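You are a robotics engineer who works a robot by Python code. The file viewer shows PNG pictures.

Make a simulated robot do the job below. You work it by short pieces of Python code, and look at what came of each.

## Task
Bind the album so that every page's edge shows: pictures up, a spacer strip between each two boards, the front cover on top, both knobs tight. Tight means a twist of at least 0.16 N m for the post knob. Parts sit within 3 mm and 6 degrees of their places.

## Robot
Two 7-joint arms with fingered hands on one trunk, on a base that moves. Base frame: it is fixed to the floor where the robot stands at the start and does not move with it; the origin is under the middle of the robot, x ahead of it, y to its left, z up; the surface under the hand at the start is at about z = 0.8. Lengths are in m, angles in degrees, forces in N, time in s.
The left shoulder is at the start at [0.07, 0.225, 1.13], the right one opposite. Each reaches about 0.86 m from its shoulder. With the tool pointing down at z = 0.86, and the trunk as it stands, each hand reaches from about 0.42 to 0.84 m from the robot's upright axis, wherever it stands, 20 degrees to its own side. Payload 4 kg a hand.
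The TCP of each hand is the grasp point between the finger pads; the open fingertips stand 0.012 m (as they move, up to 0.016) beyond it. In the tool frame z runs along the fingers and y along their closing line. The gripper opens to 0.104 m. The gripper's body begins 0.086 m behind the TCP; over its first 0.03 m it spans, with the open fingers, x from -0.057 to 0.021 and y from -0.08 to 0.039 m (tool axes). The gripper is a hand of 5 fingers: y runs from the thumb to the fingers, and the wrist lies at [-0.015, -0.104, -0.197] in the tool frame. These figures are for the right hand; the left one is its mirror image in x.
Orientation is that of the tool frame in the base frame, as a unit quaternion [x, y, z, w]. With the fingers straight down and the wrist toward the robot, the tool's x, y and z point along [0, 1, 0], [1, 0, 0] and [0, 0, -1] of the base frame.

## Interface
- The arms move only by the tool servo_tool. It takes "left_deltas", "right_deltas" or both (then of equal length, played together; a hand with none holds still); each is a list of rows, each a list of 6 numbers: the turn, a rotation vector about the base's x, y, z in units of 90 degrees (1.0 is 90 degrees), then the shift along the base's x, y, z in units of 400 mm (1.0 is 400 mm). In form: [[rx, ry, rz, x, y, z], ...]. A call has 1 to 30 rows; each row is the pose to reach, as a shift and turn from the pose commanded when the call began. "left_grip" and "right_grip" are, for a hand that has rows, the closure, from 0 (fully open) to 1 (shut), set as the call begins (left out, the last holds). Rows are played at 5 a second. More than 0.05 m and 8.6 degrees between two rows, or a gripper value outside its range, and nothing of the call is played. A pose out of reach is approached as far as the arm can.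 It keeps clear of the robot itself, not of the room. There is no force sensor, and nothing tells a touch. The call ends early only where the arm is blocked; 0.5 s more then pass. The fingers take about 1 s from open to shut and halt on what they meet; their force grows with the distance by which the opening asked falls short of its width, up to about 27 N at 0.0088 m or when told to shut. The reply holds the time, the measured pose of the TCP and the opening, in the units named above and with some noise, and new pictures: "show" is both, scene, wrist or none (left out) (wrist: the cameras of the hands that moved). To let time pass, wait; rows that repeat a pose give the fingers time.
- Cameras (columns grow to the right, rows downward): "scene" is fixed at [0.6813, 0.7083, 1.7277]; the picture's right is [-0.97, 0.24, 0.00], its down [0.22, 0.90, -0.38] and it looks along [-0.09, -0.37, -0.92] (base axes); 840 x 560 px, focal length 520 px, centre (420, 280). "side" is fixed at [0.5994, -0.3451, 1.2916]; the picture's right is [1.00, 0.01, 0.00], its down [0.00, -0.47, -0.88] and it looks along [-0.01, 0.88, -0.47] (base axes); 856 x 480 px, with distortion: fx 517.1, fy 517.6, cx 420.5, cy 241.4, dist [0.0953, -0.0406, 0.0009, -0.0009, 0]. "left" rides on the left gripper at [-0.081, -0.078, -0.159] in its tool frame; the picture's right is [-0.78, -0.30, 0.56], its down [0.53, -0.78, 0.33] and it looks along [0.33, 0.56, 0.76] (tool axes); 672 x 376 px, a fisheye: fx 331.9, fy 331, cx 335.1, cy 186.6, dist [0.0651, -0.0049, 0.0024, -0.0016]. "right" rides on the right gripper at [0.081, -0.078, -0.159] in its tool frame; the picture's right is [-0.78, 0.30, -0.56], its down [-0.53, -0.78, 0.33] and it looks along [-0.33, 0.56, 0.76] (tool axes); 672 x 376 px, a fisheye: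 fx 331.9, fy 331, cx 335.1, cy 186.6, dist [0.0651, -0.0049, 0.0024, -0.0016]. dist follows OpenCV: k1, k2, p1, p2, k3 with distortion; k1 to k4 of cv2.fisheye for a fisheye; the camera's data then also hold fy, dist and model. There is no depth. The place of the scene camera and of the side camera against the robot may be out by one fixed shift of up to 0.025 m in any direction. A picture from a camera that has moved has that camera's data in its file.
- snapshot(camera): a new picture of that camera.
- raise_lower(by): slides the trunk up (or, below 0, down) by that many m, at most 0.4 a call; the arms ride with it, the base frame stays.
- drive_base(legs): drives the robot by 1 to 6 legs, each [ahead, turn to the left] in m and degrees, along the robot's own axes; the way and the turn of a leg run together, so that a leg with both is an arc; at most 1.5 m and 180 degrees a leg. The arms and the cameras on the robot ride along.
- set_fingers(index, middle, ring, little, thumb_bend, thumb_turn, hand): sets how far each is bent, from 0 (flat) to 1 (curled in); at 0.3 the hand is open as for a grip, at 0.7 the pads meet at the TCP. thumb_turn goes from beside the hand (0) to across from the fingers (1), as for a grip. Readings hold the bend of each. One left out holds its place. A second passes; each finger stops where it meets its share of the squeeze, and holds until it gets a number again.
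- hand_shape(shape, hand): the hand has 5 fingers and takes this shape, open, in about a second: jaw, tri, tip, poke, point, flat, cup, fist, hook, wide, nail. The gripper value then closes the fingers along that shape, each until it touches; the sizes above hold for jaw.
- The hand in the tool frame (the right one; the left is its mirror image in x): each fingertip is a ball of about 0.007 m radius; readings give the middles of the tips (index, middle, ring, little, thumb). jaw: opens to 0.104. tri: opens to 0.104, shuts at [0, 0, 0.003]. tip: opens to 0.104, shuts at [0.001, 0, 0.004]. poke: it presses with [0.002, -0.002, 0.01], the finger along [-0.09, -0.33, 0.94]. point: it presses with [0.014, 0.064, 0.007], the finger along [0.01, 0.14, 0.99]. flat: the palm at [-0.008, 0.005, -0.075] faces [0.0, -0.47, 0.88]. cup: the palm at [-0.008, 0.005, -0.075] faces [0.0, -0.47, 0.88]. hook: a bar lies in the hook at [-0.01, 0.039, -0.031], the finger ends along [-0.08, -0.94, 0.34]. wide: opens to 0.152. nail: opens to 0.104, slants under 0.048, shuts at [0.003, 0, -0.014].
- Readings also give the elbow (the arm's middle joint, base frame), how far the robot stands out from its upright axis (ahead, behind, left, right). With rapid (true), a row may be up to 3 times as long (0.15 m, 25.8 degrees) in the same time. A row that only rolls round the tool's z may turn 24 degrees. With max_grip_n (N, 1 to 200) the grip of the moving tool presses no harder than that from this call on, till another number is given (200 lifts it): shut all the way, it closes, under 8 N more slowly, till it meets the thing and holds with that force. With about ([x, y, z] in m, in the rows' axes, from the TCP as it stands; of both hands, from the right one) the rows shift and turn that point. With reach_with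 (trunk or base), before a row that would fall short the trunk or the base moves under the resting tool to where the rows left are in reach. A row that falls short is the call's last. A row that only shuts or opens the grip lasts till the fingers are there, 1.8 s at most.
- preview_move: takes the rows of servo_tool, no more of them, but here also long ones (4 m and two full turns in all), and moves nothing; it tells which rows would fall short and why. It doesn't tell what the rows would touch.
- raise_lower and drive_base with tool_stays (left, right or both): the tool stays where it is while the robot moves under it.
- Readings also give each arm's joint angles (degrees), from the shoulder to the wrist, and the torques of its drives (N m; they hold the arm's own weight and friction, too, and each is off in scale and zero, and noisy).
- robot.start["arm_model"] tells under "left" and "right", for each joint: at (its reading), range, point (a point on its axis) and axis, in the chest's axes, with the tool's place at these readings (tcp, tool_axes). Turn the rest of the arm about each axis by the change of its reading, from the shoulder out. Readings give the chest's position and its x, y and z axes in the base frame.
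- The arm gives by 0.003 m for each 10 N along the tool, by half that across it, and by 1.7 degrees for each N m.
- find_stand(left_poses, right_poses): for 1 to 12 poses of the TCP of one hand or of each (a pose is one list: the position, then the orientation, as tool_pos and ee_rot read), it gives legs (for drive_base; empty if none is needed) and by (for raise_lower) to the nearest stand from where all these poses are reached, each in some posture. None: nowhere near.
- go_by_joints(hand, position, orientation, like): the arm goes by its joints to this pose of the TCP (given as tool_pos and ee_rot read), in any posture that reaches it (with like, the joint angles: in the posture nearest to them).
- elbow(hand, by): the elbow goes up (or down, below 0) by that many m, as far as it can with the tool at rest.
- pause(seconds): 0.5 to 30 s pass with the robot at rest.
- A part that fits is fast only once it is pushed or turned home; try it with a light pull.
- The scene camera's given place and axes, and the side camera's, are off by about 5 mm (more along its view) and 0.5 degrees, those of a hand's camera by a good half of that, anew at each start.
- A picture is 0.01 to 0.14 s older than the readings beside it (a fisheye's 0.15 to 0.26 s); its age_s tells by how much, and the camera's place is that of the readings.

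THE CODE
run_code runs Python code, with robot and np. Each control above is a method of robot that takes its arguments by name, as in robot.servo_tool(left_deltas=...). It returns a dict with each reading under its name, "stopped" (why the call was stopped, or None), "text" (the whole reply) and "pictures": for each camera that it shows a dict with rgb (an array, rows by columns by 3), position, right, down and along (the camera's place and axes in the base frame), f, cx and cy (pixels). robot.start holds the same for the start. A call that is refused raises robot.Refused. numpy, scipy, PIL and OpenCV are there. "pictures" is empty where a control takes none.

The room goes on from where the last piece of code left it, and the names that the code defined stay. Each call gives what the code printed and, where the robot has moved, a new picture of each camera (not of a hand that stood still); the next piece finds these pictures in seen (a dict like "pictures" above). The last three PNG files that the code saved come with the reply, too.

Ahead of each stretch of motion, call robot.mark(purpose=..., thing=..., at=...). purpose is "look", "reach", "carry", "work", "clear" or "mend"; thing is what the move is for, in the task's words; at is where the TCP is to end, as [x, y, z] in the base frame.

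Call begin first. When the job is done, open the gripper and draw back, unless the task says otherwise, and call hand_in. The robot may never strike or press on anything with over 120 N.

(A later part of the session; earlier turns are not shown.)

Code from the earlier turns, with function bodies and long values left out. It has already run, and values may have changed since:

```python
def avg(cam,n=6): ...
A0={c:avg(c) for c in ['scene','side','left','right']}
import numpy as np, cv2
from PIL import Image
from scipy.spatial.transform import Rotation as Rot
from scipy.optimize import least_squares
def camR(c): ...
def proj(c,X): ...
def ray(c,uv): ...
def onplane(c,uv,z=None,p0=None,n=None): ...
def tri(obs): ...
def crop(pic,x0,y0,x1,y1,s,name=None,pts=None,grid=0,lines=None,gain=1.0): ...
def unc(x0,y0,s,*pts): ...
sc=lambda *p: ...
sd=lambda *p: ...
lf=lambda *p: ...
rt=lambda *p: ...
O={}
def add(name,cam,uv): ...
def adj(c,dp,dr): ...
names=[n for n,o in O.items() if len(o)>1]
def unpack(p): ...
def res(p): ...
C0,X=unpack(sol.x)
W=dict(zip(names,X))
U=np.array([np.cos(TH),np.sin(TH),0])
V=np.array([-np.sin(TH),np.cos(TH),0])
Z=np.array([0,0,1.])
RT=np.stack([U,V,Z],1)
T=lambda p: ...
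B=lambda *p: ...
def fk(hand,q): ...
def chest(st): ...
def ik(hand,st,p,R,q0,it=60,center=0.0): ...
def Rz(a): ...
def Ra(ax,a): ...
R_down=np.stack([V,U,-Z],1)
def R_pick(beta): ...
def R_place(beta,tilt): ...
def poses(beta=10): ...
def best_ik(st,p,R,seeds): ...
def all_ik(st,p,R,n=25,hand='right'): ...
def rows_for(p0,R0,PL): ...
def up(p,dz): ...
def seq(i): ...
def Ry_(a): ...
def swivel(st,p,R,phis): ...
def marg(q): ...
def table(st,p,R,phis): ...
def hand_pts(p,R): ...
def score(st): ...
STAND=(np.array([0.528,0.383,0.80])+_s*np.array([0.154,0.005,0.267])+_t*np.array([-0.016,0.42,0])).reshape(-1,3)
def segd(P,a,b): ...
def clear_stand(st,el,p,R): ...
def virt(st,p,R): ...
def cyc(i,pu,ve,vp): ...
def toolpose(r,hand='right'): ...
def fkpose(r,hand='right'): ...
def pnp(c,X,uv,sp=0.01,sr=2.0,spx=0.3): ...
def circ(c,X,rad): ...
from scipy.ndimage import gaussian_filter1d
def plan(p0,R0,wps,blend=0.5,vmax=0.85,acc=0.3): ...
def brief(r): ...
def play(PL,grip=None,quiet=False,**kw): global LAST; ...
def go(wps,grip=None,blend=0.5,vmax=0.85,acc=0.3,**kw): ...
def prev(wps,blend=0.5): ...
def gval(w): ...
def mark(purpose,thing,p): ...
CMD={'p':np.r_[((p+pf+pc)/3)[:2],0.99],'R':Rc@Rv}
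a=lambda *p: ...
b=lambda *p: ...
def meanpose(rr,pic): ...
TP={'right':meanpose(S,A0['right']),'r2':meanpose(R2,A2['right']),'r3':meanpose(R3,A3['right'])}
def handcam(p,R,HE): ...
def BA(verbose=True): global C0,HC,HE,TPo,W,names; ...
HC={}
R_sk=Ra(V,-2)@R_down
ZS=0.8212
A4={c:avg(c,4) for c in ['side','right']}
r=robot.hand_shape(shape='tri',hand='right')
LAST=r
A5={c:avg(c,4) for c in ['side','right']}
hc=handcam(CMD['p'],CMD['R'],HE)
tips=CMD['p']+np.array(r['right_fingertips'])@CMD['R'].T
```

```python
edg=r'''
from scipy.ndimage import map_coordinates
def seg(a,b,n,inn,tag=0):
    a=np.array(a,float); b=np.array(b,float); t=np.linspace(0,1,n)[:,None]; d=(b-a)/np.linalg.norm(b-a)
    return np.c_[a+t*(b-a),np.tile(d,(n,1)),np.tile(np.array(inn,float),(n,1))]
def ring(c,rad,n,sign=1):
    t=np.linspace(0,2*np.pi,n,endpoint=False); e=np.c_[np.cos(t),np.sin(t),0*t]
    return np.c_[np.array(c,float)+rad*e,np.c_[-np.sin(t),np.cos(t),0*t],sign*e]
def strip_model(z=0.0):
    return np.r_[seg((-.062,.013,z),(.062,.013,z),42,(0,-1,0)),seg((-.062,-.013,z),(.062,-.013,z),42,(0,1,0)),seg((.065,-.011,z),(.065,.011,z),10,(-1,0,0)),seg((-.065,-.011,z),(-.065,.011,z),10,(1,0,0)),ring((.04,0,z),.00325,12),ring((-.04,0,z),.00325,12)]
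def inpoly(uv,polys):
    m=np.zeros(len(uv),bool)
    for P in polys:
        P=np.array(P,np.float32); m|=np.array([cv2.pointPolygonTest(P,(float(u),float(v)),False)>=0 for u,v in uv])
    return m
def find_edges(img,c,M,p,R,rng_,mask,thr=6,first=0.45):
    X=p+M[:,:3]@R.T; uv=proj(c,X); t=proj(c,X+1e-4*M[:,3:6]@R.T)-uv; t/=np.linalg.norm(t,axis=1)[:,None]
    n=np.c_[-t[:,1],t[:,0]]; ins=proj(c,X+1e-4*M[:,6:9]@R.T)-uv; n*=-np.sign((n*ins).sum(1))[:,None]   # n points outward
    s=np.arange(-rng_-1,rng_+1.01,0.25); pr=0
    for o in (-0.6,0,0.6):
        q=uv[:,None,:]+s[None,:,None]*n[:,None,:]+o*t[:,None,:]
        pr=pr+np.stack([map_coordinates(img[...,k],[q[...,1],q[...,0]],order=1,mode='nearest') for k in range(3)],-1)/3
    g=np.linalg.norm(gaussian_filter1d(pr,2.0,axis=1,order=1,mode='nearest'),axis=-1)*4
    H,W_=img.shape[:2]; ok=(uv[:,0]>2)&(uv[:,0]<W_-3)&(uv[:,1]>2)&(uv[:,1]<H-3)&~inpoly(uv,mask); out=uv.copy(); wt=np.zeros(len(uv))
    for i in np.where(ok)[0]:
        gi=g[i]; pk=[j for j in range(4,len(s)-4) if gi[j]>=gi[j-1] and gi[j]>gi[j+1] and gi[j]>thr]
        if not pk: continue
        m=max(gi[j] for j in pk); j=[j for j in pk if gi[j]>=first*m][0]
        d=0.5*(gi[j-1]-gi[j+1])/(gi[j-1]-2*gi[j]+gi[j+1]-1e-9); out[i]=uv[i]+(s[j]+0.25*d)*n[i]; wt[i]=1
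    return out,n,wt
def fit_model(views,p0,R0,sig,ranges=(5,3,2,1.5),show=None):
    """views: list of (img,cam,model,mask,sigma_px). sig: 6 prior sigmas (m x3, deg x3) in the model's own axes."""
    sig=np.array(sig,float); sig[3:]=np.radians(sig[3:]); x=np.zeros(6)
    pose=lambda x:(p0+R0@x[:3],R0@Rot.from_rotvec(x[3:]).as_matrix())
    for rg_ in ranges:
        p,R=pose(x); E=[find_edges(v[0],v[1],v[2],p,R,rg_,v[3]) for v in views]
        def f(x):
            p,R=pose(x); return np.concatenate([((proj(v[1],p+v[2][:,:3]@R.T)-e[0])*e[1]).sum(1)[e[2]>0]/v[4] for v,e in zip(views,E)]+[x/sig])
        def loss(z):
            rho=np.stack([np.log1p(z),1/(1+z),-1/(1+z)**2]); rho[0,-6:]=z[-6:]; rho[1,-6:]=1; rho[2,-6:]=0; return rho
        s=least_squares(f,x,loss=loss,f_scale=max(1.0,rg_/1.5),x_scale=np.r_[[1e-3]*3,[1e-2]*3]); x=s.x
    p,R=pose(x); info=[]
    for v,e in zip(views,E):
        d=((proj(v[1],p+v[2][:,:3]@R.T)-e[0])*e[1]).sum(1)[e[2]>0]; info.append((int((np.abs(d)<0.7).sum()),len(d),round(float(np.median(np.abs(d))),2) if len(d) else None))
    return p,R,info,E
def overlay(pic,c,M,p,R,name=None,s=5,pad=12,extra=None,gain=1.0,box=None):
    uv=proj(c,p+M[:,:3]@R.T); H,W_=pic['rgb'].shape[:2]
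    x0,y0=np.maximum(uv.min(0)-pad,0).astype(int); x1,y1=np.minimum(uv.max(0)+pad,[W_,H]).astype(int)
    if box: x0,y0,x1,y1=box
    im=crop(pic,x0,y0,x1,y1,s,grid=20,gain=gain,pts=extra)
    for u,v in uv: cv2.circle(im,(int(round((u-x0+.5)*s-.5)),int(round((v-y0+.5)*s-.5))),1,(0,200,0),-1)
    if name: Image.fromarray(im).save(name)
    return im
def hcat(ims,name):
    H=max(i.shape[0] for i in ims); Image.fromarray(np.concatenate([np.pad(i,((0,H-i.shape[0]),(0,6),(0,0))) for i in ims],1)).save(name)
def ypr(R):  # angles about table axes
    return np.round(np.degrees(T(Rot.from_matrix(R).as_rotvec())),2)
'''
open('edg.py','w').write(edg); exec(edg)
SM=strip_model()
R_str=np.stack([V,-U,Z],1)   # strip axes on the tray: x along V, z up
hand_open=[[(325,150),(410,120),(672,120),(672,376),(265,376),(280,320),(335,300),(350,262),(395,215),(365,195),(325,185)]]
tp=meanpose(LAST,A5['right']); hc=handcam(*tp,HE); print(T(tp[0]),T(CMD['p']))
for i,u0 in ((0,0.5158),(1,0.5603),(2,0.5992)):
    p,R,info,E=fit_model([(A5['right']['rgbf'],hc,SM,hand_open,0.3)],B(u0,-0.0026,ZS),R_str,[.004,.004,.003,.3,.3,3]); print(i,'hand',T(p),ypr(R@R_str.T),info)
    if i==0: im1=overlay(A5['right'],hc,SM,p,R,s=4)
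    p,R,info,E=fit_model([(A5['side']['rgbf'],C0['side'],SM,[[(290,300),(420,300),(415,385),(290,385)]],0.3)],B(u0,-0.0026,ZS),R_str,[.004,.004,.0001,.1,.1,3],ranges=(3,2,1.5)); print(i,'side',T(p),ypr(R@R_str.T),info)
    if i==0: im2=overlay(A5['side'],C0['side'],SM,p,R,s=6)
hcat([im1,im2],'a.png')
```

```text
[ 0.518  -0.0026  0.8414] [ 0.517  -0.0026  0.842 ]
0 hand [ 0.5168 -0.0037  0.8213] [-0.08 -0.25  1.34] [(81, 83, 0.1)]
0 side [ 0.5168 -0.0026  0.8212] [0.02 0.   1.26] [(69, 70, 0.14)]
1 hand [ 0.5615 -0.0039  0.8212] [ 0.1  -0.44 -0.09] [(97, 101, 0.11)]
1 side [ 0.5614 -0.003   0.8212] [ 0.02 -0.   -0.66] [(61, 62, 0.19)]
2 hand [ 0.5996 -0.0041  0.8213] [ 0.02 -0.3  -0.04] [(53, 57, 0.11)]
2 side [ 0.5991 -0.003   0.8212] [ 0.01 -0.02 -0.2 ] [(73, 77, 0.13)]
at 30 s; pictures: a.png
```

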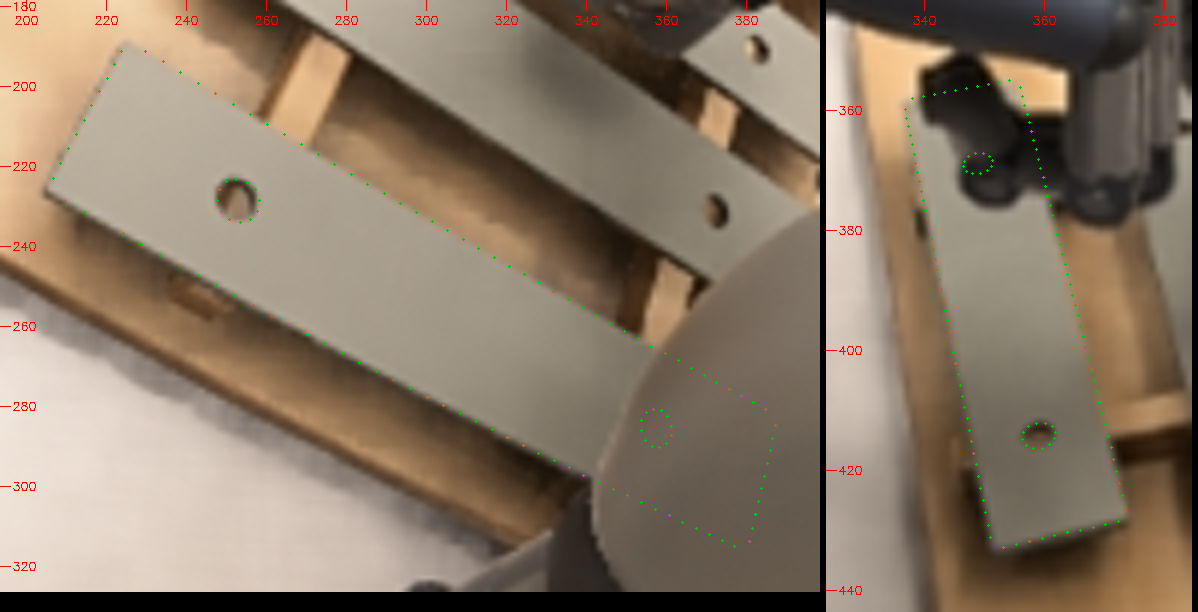

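```python
R_k=Rz(1.0)@R_sk
mark('mend','first spacer strip',B(0.5168,-0.003,0.8225))
PL=plan(CMD['p'],CMD['R'],[(B(0.5156,-0.0030,0.838),R_k,0.025),(B(0.5156,-0.0030,0.8229),R_k,0.15)],blend=0.02)
print(len(PL))
r=play(PL,grip=gval(0.031))
print(r['right_bend'],r['right_fingertips'])
A4={c:avg(c,4) for c in ['side','right']}
tp=meanpose(r,A4['right']); print(T(tp[0]))
tips=tp[0]+np.array(r['right_fingertips'])@tp[1].T; print(T(tips))
im1=crop(A4['right'],240,150,400,320,5,grid=20,gain=1.3)
im2=crop(A4['side'],315,350,415,440,8,lines=[circ(C0['side'],t,0.007) for t in tips],grid=20,gain=1.6)
hcat([im1,im2],'a.png')
```

```text
8
t 33.5 stop None tcp [ 0.5168 -0.0023  0.8212] err mm [ 1.2  0.7 -1.7] deg [ 0.1 -0.2  0.3] w 0.0298 q [-64.  -2.  64. 120.  71. -46. -27.] elbow [0.118 0.09  1.067] chest z 1.22
[0.58, 0.58, 0.95, 0.96, 0.58, 1.0] [[0.0087, 0.0224, 0.0045], [-0.0097, 0.0219, 0.004], [-0.0254, -0.008, -0.0556], [-0.0363, -0.0078, -0.0625], [0.0003, -0.0238, 0.0026]]
[ 0.5164 -0.0033  0.8217]
[[ 0.5388  0.0059  0.8181]
 [ 0.5387 -0.0125  0.8185]
 [ 0.5069 -0.029   0.8769]
 [ 0.507  -0.0399  0.8838]
 [ 0.4927 -0.0035  0.8182]]
at 34 s; pictures: scene, right, side, a.png
```

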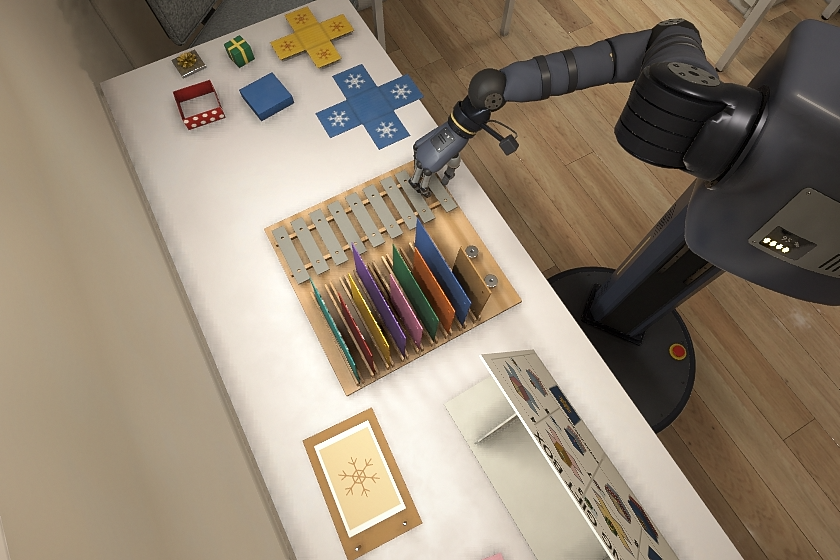

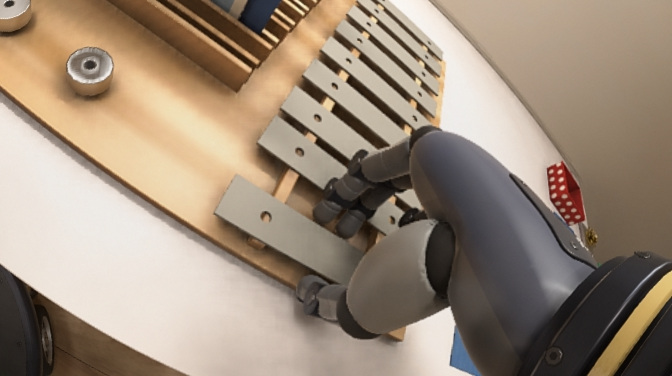

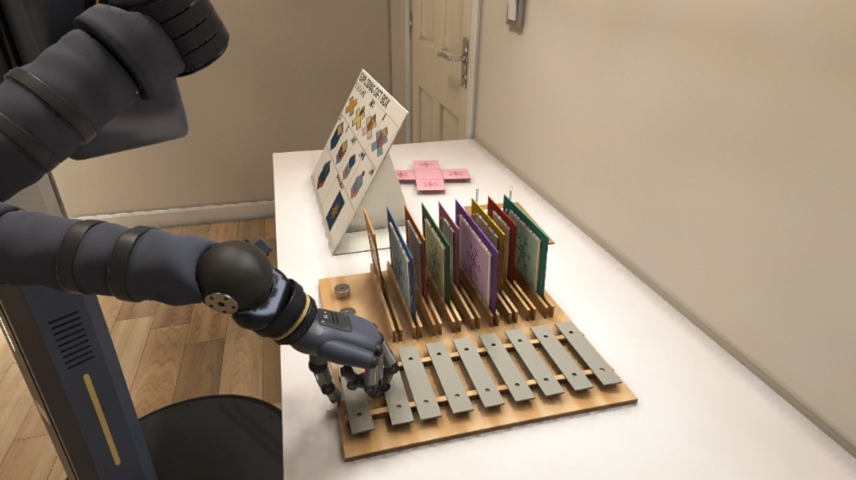

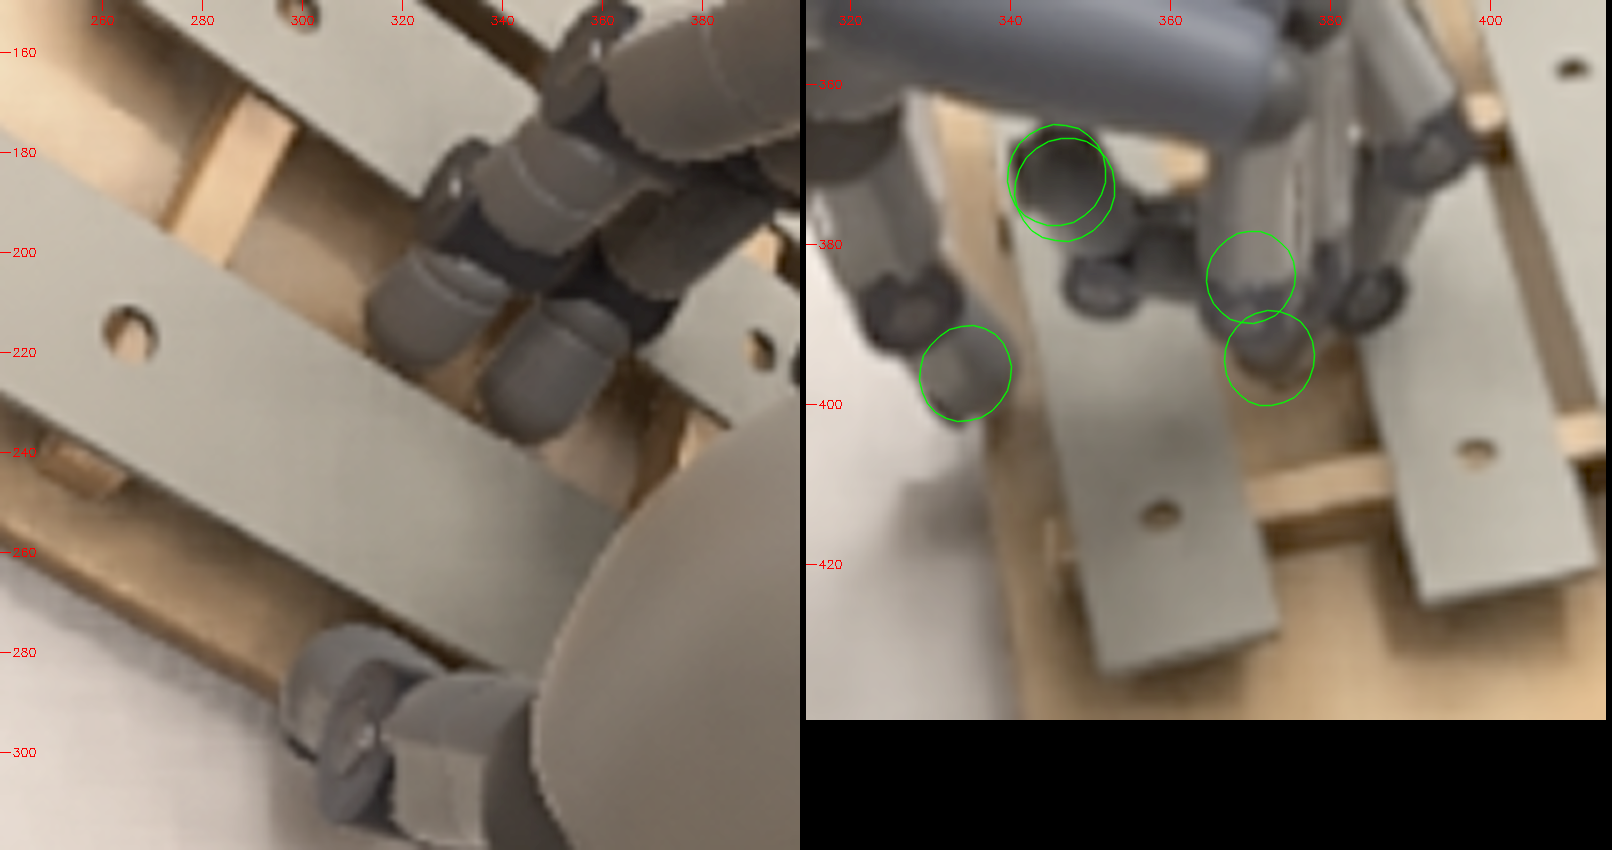

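```python
r=play([(CMD['p'],CMD['R'])]*3,grip=1.0,max_grip_n=6)
print(r['right_bend'],r['right_fingertips'])
A4={c:avg(c,4) for c in ['side','right']}
tp=meanpose(r,A4['right']); print(T(tp[0]))
tips=tp[0]+np.array(r['right_fingertips'])@tp[1].T; print(T(tips))
im1=crop(A4['right'],200,150,400,320,4.5,grid=20,gain=1.3)
im2=crop(A4['side'],315,350,415,440,7,lines=[circ(C0['side'],t,0.007) for t in tips],grid=20,gain=1.6)
hcat([im1,im2],'a.png')
```

```text
t 35.3 stop None tcp [ 0.5171 -0.0023  0.8209] err mm [ 1.5  0.7 -2. ] deg [ 0.2 -0.2  0.2] w 0.0231 q [-64.  -2.  64. 120.  71. -46. -27.] elbow [0.118 0.09  1.067] chest z 1.22
[0.62, 0.62, 1.0, 1.0, 0.6, 1.0] [[0.0086, 0.017, 0.0035], [-0.0096, 0.0181, 0.0037], [-0.0253, -0.0077, -0.0621], [-0.0362, -0.0068, -0.0687], [0.0004, -0.019, 0.0036]]
[ 0.5166 -0.0034  0.8215]
[[ 0.5335  0.0055  0.8186]
 [ 0.535  -0.0126  0.8184]
 [ 0.5071 -0.0291  0.8832]
 [ 0.508  -0.04    0.8898]
 [ 0.4977 -0.0034  0.8172]]
at 35 s; pictures: scene, right, side, a.png
```

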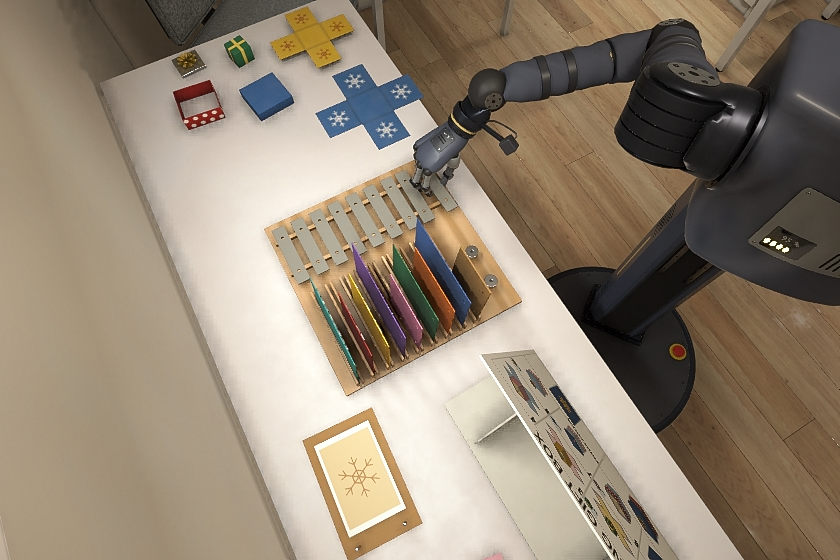

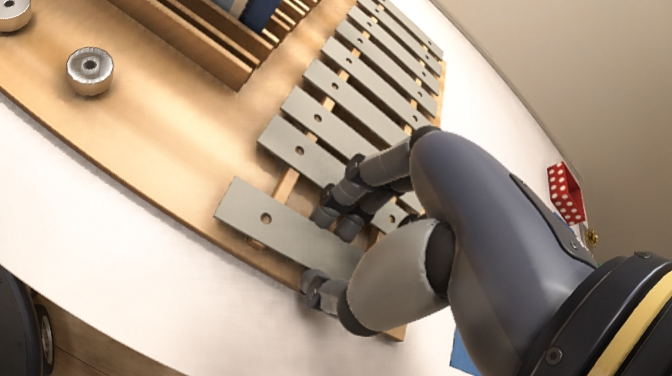

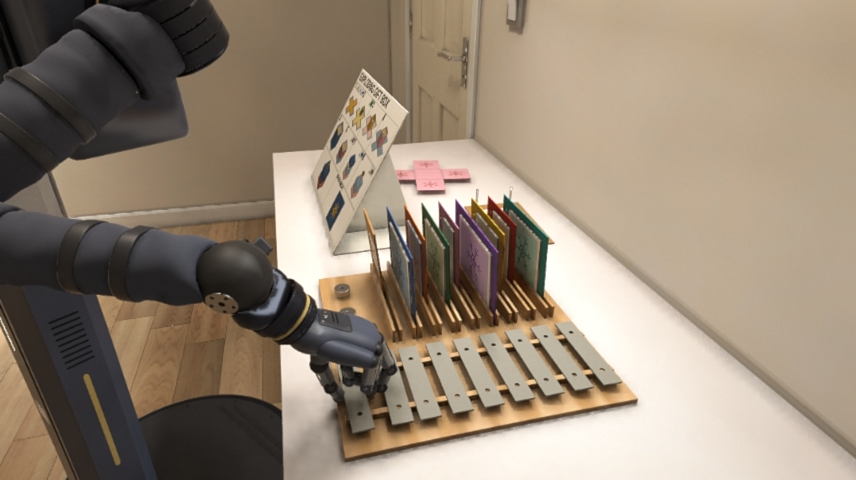

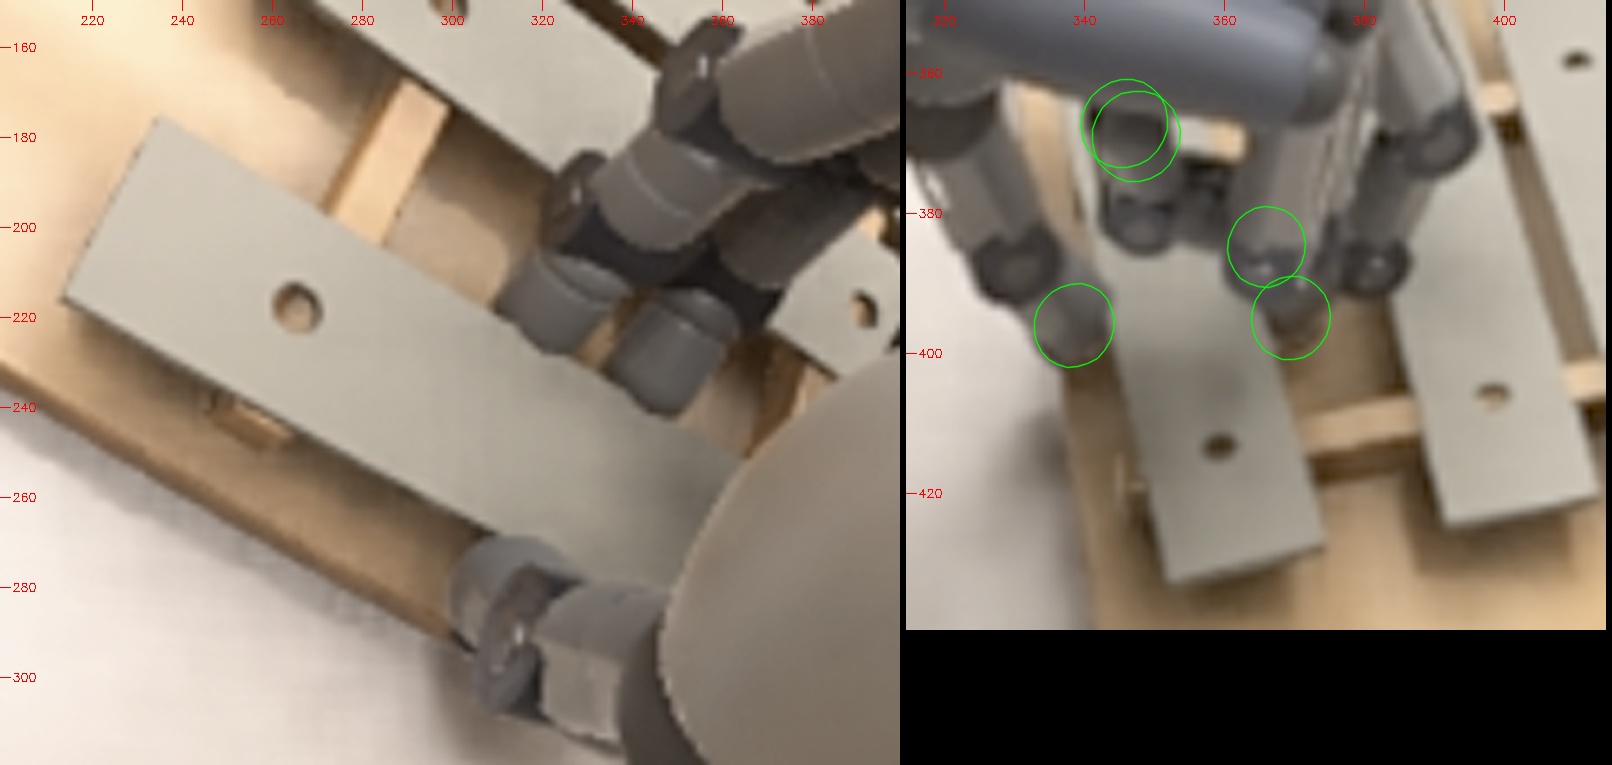

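```python
mark('carry','first spacer strip',B(0.909,0.5165,0.818))
r=go([(B(0.5156,-0.003,0.845),R_k,0.25),(B(0.55,-0.003,0.885),R_k,0.6)],blend=0.2)
print(r['right_bend'],r['right_fingertips'])
hand_pinch=[[(308,215),(318,185),(345,150),(410,120),(672,120),(672,376),(330,376),(296,300),(296,266),(320,262),(348,275),(358,246),(345,246),(330,234),(318,231)]]
HCT=handcam(np.zeros(3),np.eye(3),HE)   # the camera in the tool frame
R_st=np.stack([[1,0,0],[0,-1,0],[0,0,-1]],1).astype(float)
def strip_in_hand(img,p0=None,R0=None):
    return fit_model([(img,HCT,SM,hand_pinch,0.3)],np.array([0,0,0.0005]) if p0 is None else p0,R_st if R0 is None else R0,[.004,.002,.002,6,4,4],ranges=(6,4,3,2,1.5))
A5={c:avg(c,6) for c in ['side','right']}
ps,Rs,info,E=strip_in_hand(A5['right']['rgbf']); print(ps,np.degrees(Rot.from_matrix(Rs@R_st.T).as_rotvec()),info)
tp=meanpose(r,A5['right']); pw,Rw=tp[0]+tp[1]@ps,tp[1]@Rs; print('world',T(pw),ypr(Rw@R_str.T))
hcat([overlay(A5['right'],HCT,SM,ps,Rs,s=4),overlay(A5['side'],C0['side'],SM,pw,Rw,s=6)],'a.png')
```

```text
t 36.9 stop None tcp [ 0.5515 -0.0035  0.8858] err mm [ 1.5 -0.5  0.8] deg [ 0.2 -0.2  0.2] w 0.0228 q [-55.   2.  78. 125.  68. -65. -20.] elbow [0.157 0.085 1.026] chest z 1.2182
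[0.62, 0.62, 1.0, 1.0, 0.6, 1.0] [[0.0086, 0.017, 0.0035], [-0.0096, 0.0181, 0.0037], [-0.0256, -0.0059, -0.0648], [-0.0369, -0.006, -0.0695], [0.0004, -0.019, 0.0036]]
[-0.0005  0.      0.0018] [ 1.4447 -0.5186 -1.5854] [(47, 49, 0.12)]
world [ 0.5515 -0.0035  0.8834] [-0.37 -0.7   2.78]
at 37 s; pictures: scene, right, side, a.png
```

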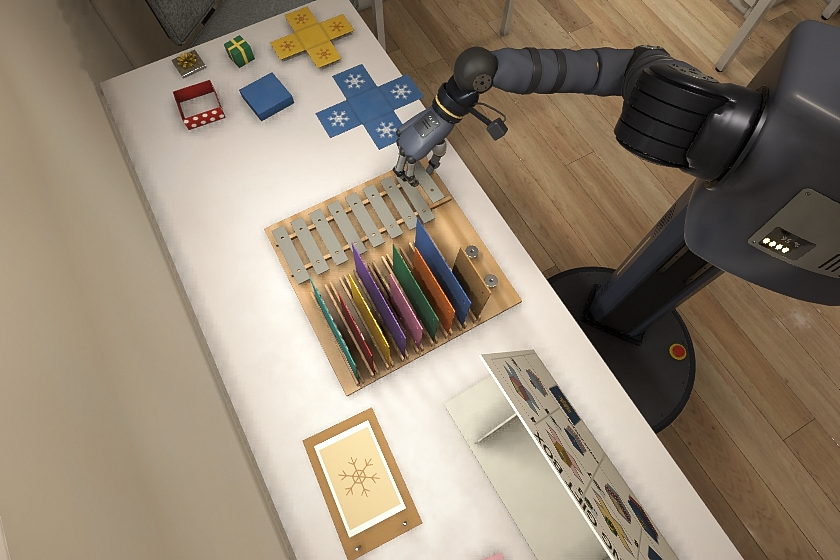

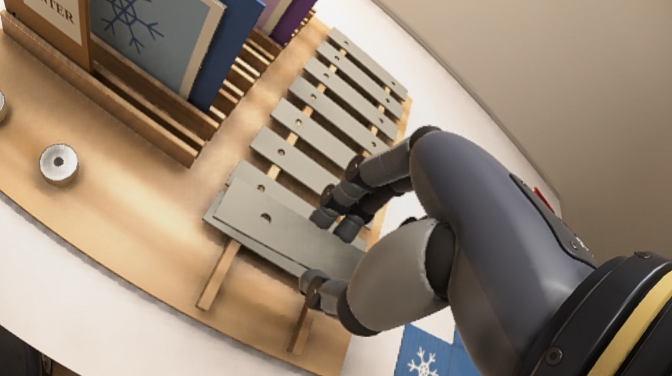

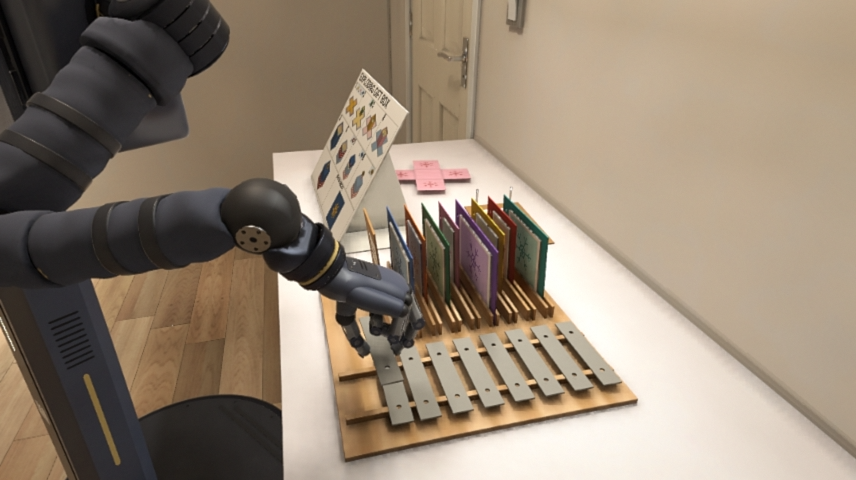

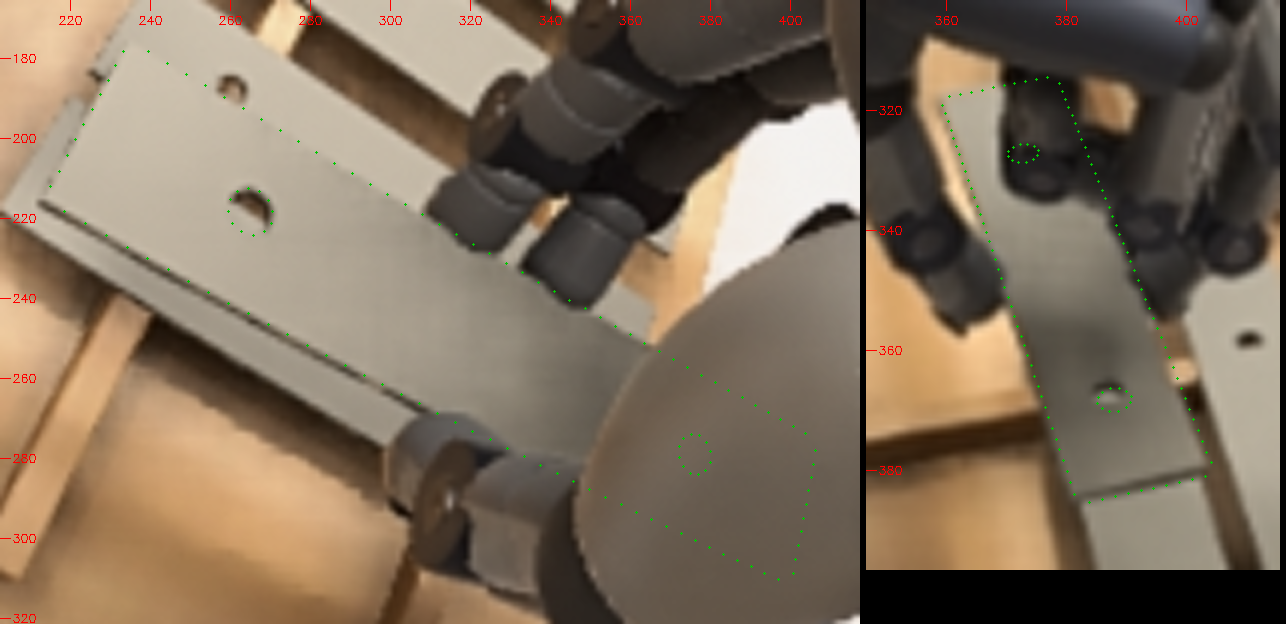

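```python
AY=np.degrees(np.arctan2(*(T(W['P1']-W['P0'])[[1,0]]))); print('album yaw',AY)
R_alb=Rz(AY)@np.stack([-U,-V,Z],1)   # strip axes on the album
def tool_for(pw,Rw,ps,Rs):
    Rt=Rw@Rs.T; return pw-Rt@ps,Rt
PM=(W['P0']+W['P1'])/2
pT,RTt=tool_for(np.r_[PM[:2],0.875],R_alb,ps,Rs); print(T(pT),ypr(RTt@R_down.T))
wp=[(B(0.70,0.0,0.975),Rz(15)@R_k),(B(0.86,0.15,0.99),Rz(50)@R_k),(B(0.905,0.38,0.955),RTt)]
prev(wp+[(pT,RTt),(up(pT,-0.06),RTt)])
r=go(wp,blend=1.0)
def arm_clear(r):
    cR=np.array(r['chest axes']).T; pts=T(fk('right',r['right_joint angles'])[2]@cR.T+np.array(r['chest position']))
    return round(segd(STAND,pts[1],pts[3])-0.05,3),round(segd(STAND,pts[3],pts[5])-0.047,3)
print(arm_clear(r))
```

```text
album yaw -3.430024067996735
[0.9086 0.5165 0.8768] [ 1.5  -0.76 84.98]
23 rows; every row is in reach
t 41.7 stop None tcp [0.9059 0.3831 0.9542] err mm [ 0.9  3.1 -0.8] deg [-0.  0.  0.] w 0.0234 q [ 46.  54. -24.  64.  88. -81. -56.] elbow [0.635 0.147 1.099] chest z 1.2201
(np.float64(0.196), np.float64(0.161))
at 42 s; pictures: scene, right, side
```

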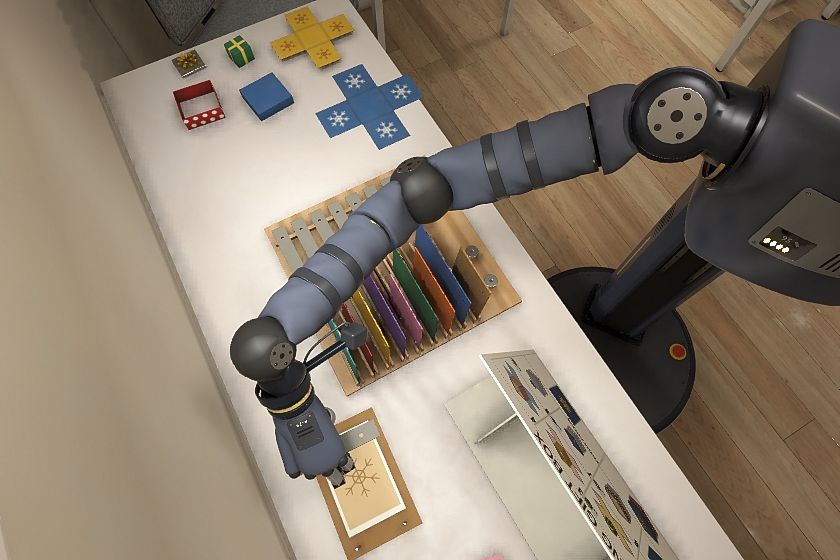

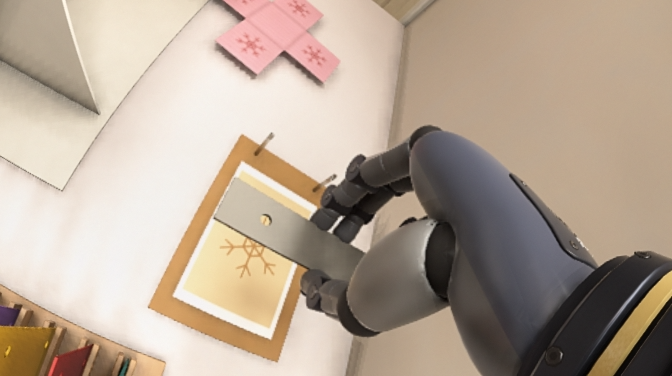

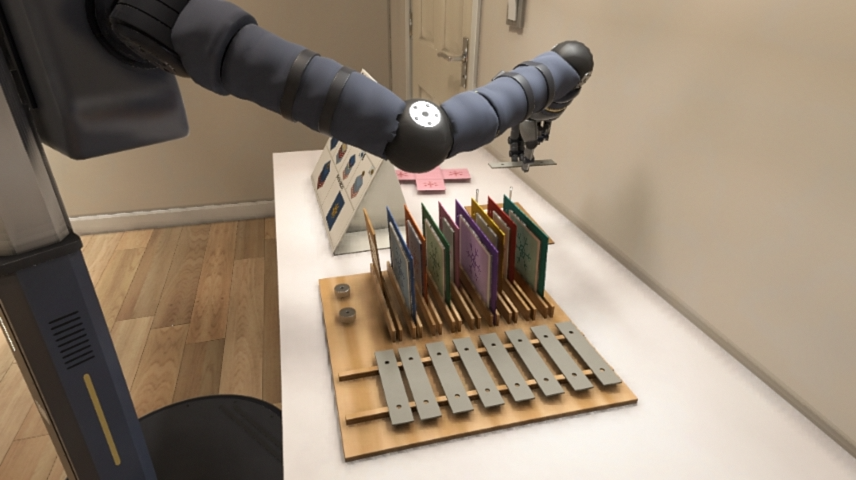

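```python
R6=r; A6={c:avg(c,6) for c in ['scene','side','right']}
tp6=meanpose(r,A6['right']); print(T(tp6[0]),T(CMD['p']),T(fkpose(r)[0]))
hc=handcam(*tp6,HE)
crop(A6['right'],232,120,352,210,12,'a.png',grid=10,pts=proj(hc,np.array([W['P0'],W['P1']])))
crop(A6['right'],0,120,330,376,4,'b.png',grid=20,pts=proj(hc,np.array([W[n] for n in names])))
crop(A0['scene'],340,505,430,560,14,'c.png',grid=10,pts=proj(C0['scene'],np.array([W['P0'],W['P1']])))
```

```text
[0.9051 0.3827 0.9547] [0.905 0.38  0.955] [0.9043 0.3827 0.9558]
at 42 s; pictures: a.png, b.png, c.png
```

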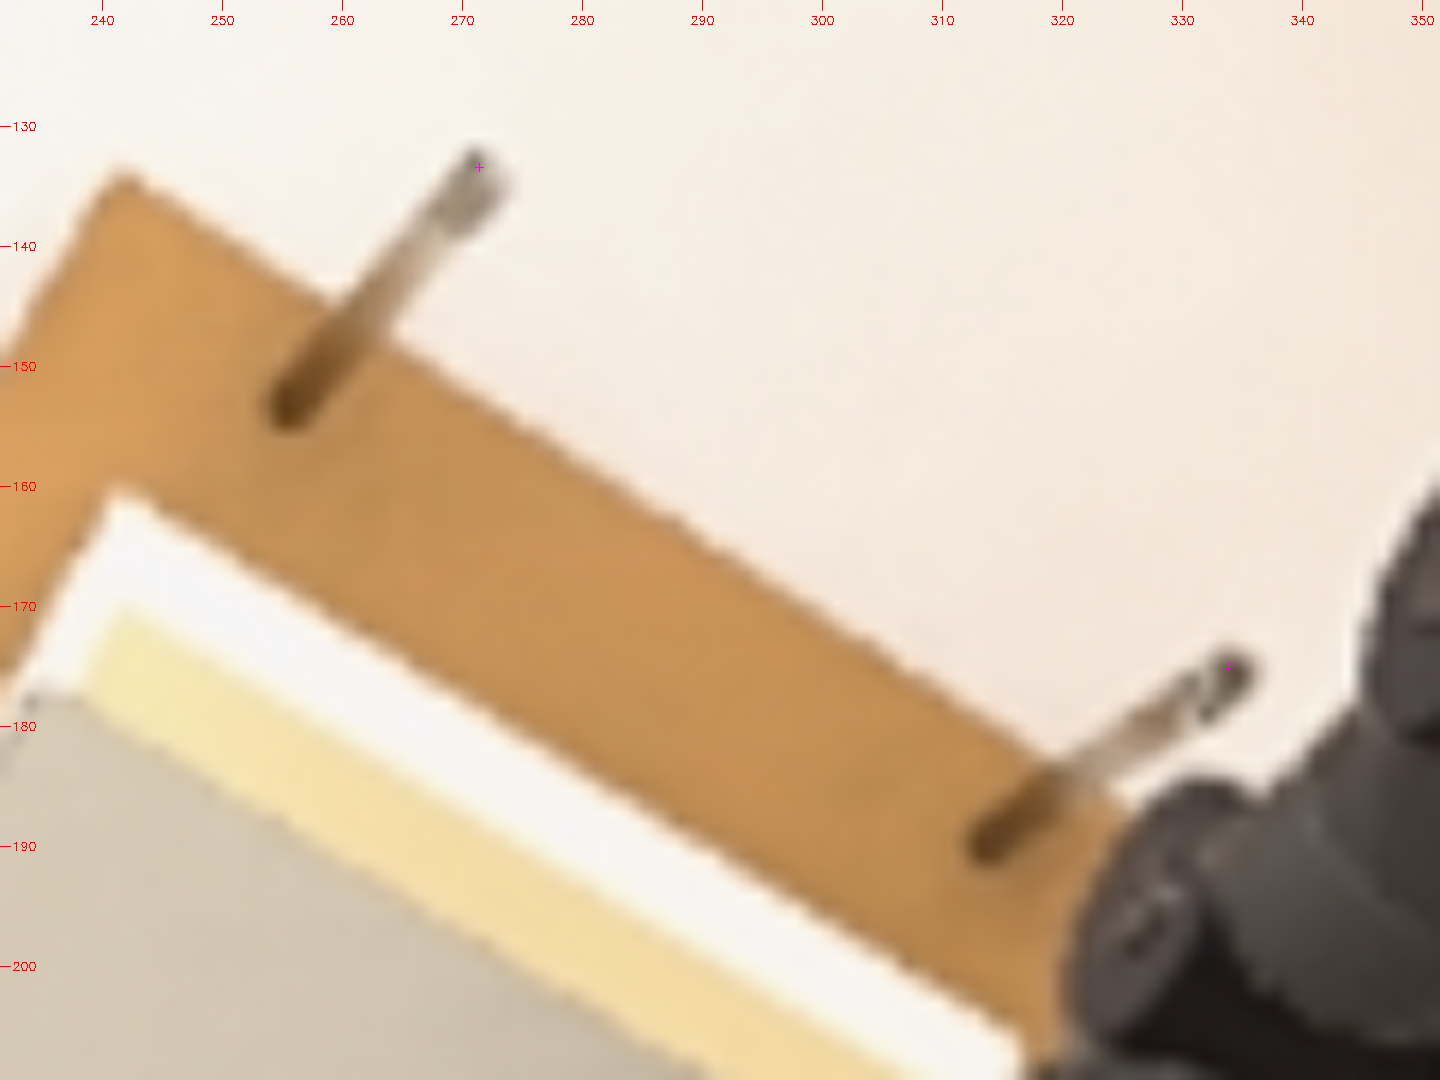

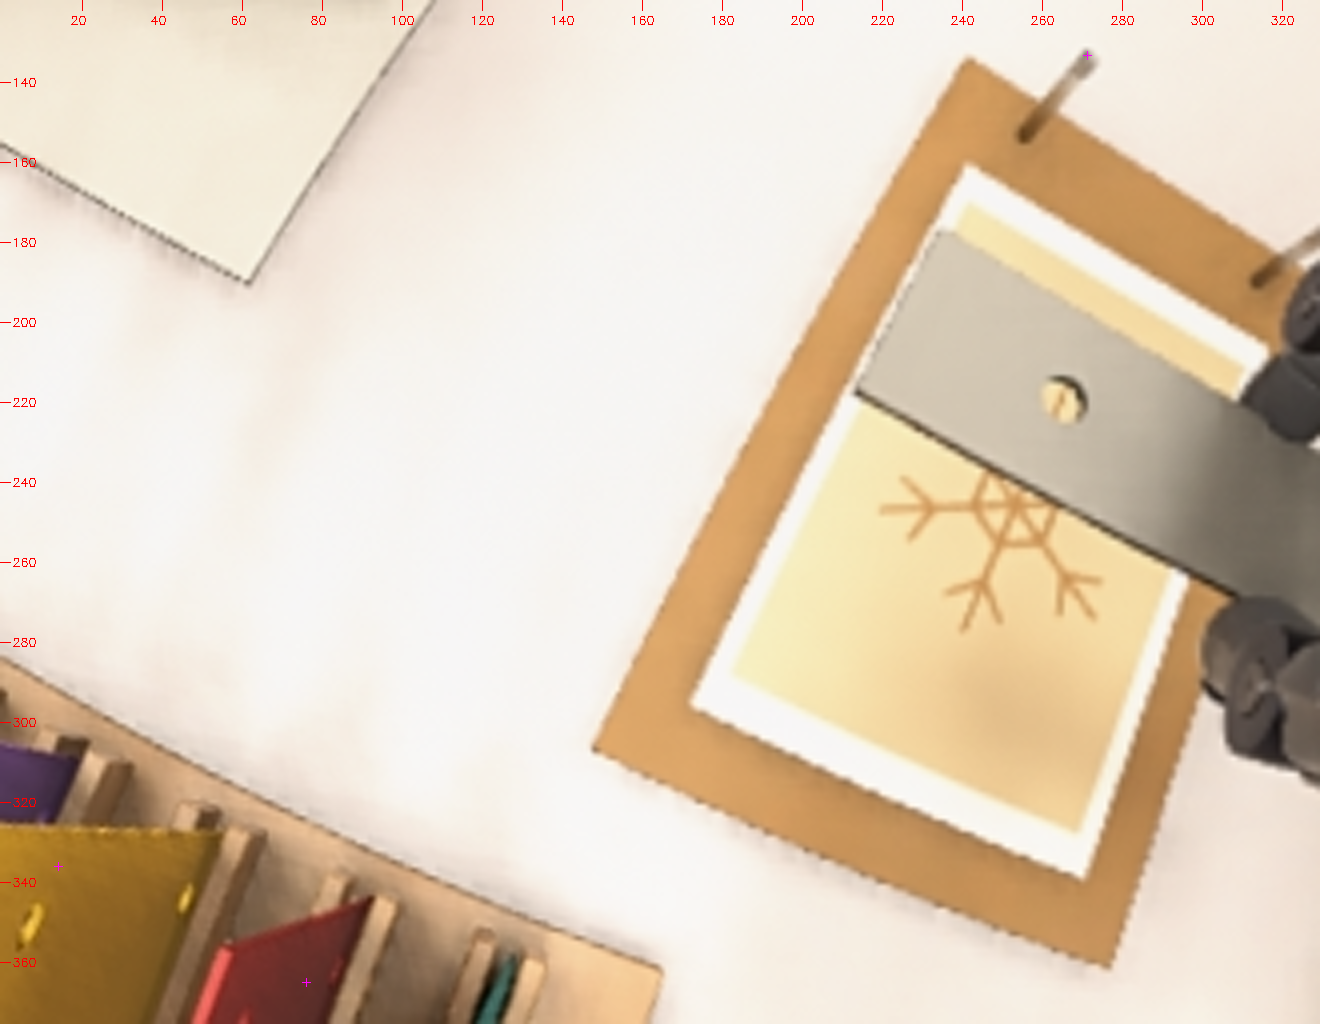

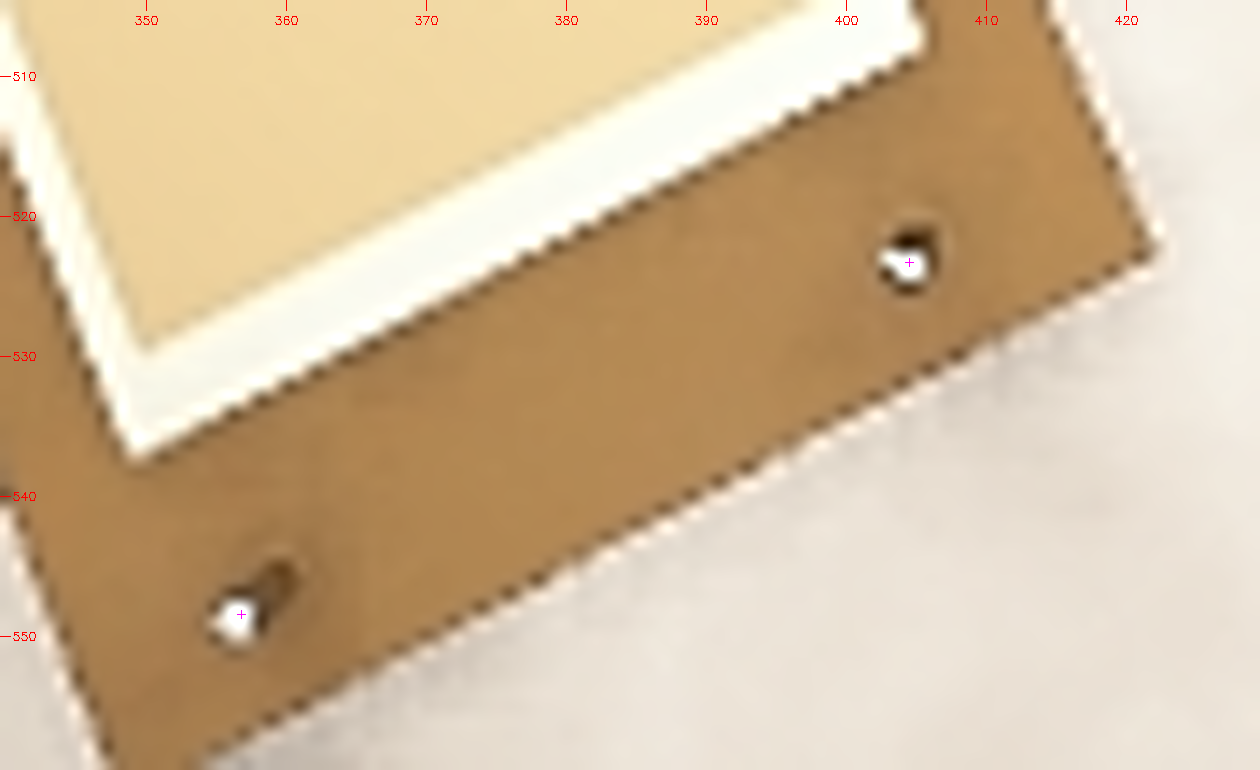

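```python
a=lambda *p: unc(232,120,12,*p); b=lambda *p: unc(0,120,4,*p); c_=lambda *p: unc(340,505,14,*p)
TP['r6']=tp6; HC['r6']=hc
add('P0','r6',a((482,172))[0]); add('P1','r6',a((1237,671))[0]); add('P0','scene',c_((907,265))[0]); add('P1','scene',c_((236,620))[0])
add('Q0','r6',a((289,410))[0]); add('Q1','r6',a((986,846))[0]); add('Q0','scene',c_((919,243))[0]); add('Q1','scene',c_((281,578))[0])
add('c0','r6',a((122,166))[0]); add('c0','scene',c_((1163,255))[0])
add('c1','r6',b((592,749))[0]); add('c1','scene',unc(280,390,6,(550,102))[0])
add('c2','r6',b((1110,969))[0]); add('c2','scene',unc(280,390,6,(134,303))[0])
add('T3','r6',b((662,968))[0]); add('T3','scene',sc((388,1020))[0])
add('sb','r6',b((249,283))[0]); add('sb','scene',unc(430,330,4,(56,302))[0])
BA()
for n in ['A0','A8','P0','P1','Q0','Q1','c0','c1','c2','T3','T0','sb']: print(n,T(W[n]),{c:np.round(proj({**C0,**HC}[c],W[n])[0]-uv,1).tolist() for c,uv in O[n].items()})
HCT=handcam(np.zeros(3),np.eye(3),HE)
def board_model(L,z=0.0,holes=True,n=36):
    # origin midway between the holes on the top face; x along the hole line, y toward the spine
    M=[seg((-.062,.013,z),(.062,.013,z),n,(0,-1,0)),seg((-.062,.013-L,z),(.062,.013-L,z),n,(0,1,0)),seg((.065,.010,z),(.065,.016-L,z),n,(-1,0,0)),seg((-.065,.010,z),(-.065,.016-L,z),n,(1,0,0))]
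    if holes: M+=[ring((.04,0,z),.00325,8),ring((-.04,0,z),.00325,8)]
    return np.concatenate(M)
BM=board_model(0.204,holes=False)
strip_mask=[[(208,218),(234,172),(420,270),(390,330)]]
RA0=Rz(AY)@RT
pa,Ra0,info,E=fit_model([(A0['scene']['rgbf'],C0['scene'],BM,[],0.3),(A6['right']['rgbf'],HC['r6'],BM,hand_pinch+strip_mask,0.3)],np.r_[((W['P0']+W['P1'])/2)[:2],0.803],RA0,[.003,.003,.002,.05,.05,2],ranges=(3,2,1.5))
print(T(pa),ypr(Ra0@RT.T),info, T(pa+Ra0@np.array([-.04,0,0])),T(pa+Ra0@np.array([.04,0,0])))
print(T(onplane(HC['r6'],b((967,163),(691,706),(1084,879)),z=pa[2]+0.002))@Rz(AY)-T(pa)@Rz(AY))
hcat([overlay(A6['right'],HC['r6'],BM,pa,Ra0,s=4),overlay(A0['scene'],C0['scene'],BM,pa,Ra0,s=5)],'a.png')
```

```text
cost 52.258624913095616 shift [-0.0087 -0.0089  0.0015] HE [-0.0026  0.0048  0.0021] [ 0.0627 -0.1337  0.0615]
right [-0.0002  0.0001  0.0006] [ 0.005  -0.01    0.0444]
r2 [-0.0001 -0.0002 -0.0003] [-0.064   0.0583 -0.1059]
r3 [ 0.0005  0.0001 -0.0001] [ 0.0273 -0.0452  0.0398]
r6 [-0.      0.0001 -0.0001] [ 0.0048  0.0084 -0.0075]
scene rms 0.29; side rms 0.2; left rms 0.35; right rms 0.2; r2 rms 0.18; r3 rms 0.21; r6 rms 0.13; r3 r3 [[-0.2, -4.2], [-1.1, -0.5], [-0.7, 0.4], [1.6, 5.7]]
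r2 r2 [[0.1, 1.5], [-1.2, -0.8], [-0.5, 0.8], [2.1, -1.8]]
r3 side [[-0.2, -0.9], [-0.1, -0.3], [-0.2, 0.0]]
r2 side [[0.2, 0.7], [0.3, 0.5], [-0.7, 1.2]]
A0 [0.5194 0.0373 0.8211] {'scene': [0.3, -0.4], 'side': [0.0, 0.2], 'right': [0.1, -0.2], 'left': [-0.4, 0.0], 'r2': [-0.1, 0.3], 'r3': [-0.1, -0.1]}
A8 [0.8388 0.0371 0.8213] {'scene': [-0.1, 0.0], 'side': [0.1, 0.2], 'right': [-0.1, -0.1], 'r2': [0.1, 0.4], 'r3': [-0.2, -0.2]}
P0 [0.87   0.5187 0.8489] {'scene': [0.2, -0.0], 'side': [0.1, 0.0], 'r6': [0.1, 0.0]}
P1 [0.9498 0.514  0.8485] {'scene': [0.2, -0.0], 'side': [0.3, -0.0], 'r6': [-0.0, 0.0]}
Q0 [0.8703 0.5185 0.8042] {'r6': [-0.2, -0.2], 'scene': [-0.4, 0.1]}
Q1 [0.9496 0.5135 0.8048] {'r6': [-0.1, -0.1], 'scene': [-0.2, 0.0]}
c0 [0.8464 0.5333 0.8037] {'r6': [-0.3, -0.2], 'scene': [-0.4, 0.2]}
c1 [0.8345 0.3289 0.8056] {'r6': [-0.1, -0.1], 'scene': [-0.2, 0.1]}
c2 [0.963  0.3215 0.8059] {'r6': [-0.0, -0.1], 'scene': [-0.2, -0.1]}
T3 [0.8625 0.2922 0.8189] {'r6': [-0.1, -0.1], 'scene': [-0.2, -0.0]}
T0 [ 0.4951 -0.0871  0.8076] {'scene': [-0.2, -0.2], 'side': [-0.1, -0.1], 'right': [0.1, 0.2], 'left': [0.3, -1.3], 'r3': [-0.8, -0.2]}
sb [0.7206 0.3871 0.7977] {'r6': [0.2, 0.0], 'scene': [0.2, -0.4]}
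[0.9101 0.5159 0.8044] [ 0.06  0.02 -3.32] [(139, 139, 0.15), (109, 113, 0.19)] [0.8702 0.5182 0.8044] [0.95   0.5135 0.8044]
[[-0.0498 -0.0184  0.002 ]
 [-0.0491 -0.1734  0.002 ]
 [ 0.0505 -0.1729  0.002 ]]
at 42 s; pictures: a.png
```

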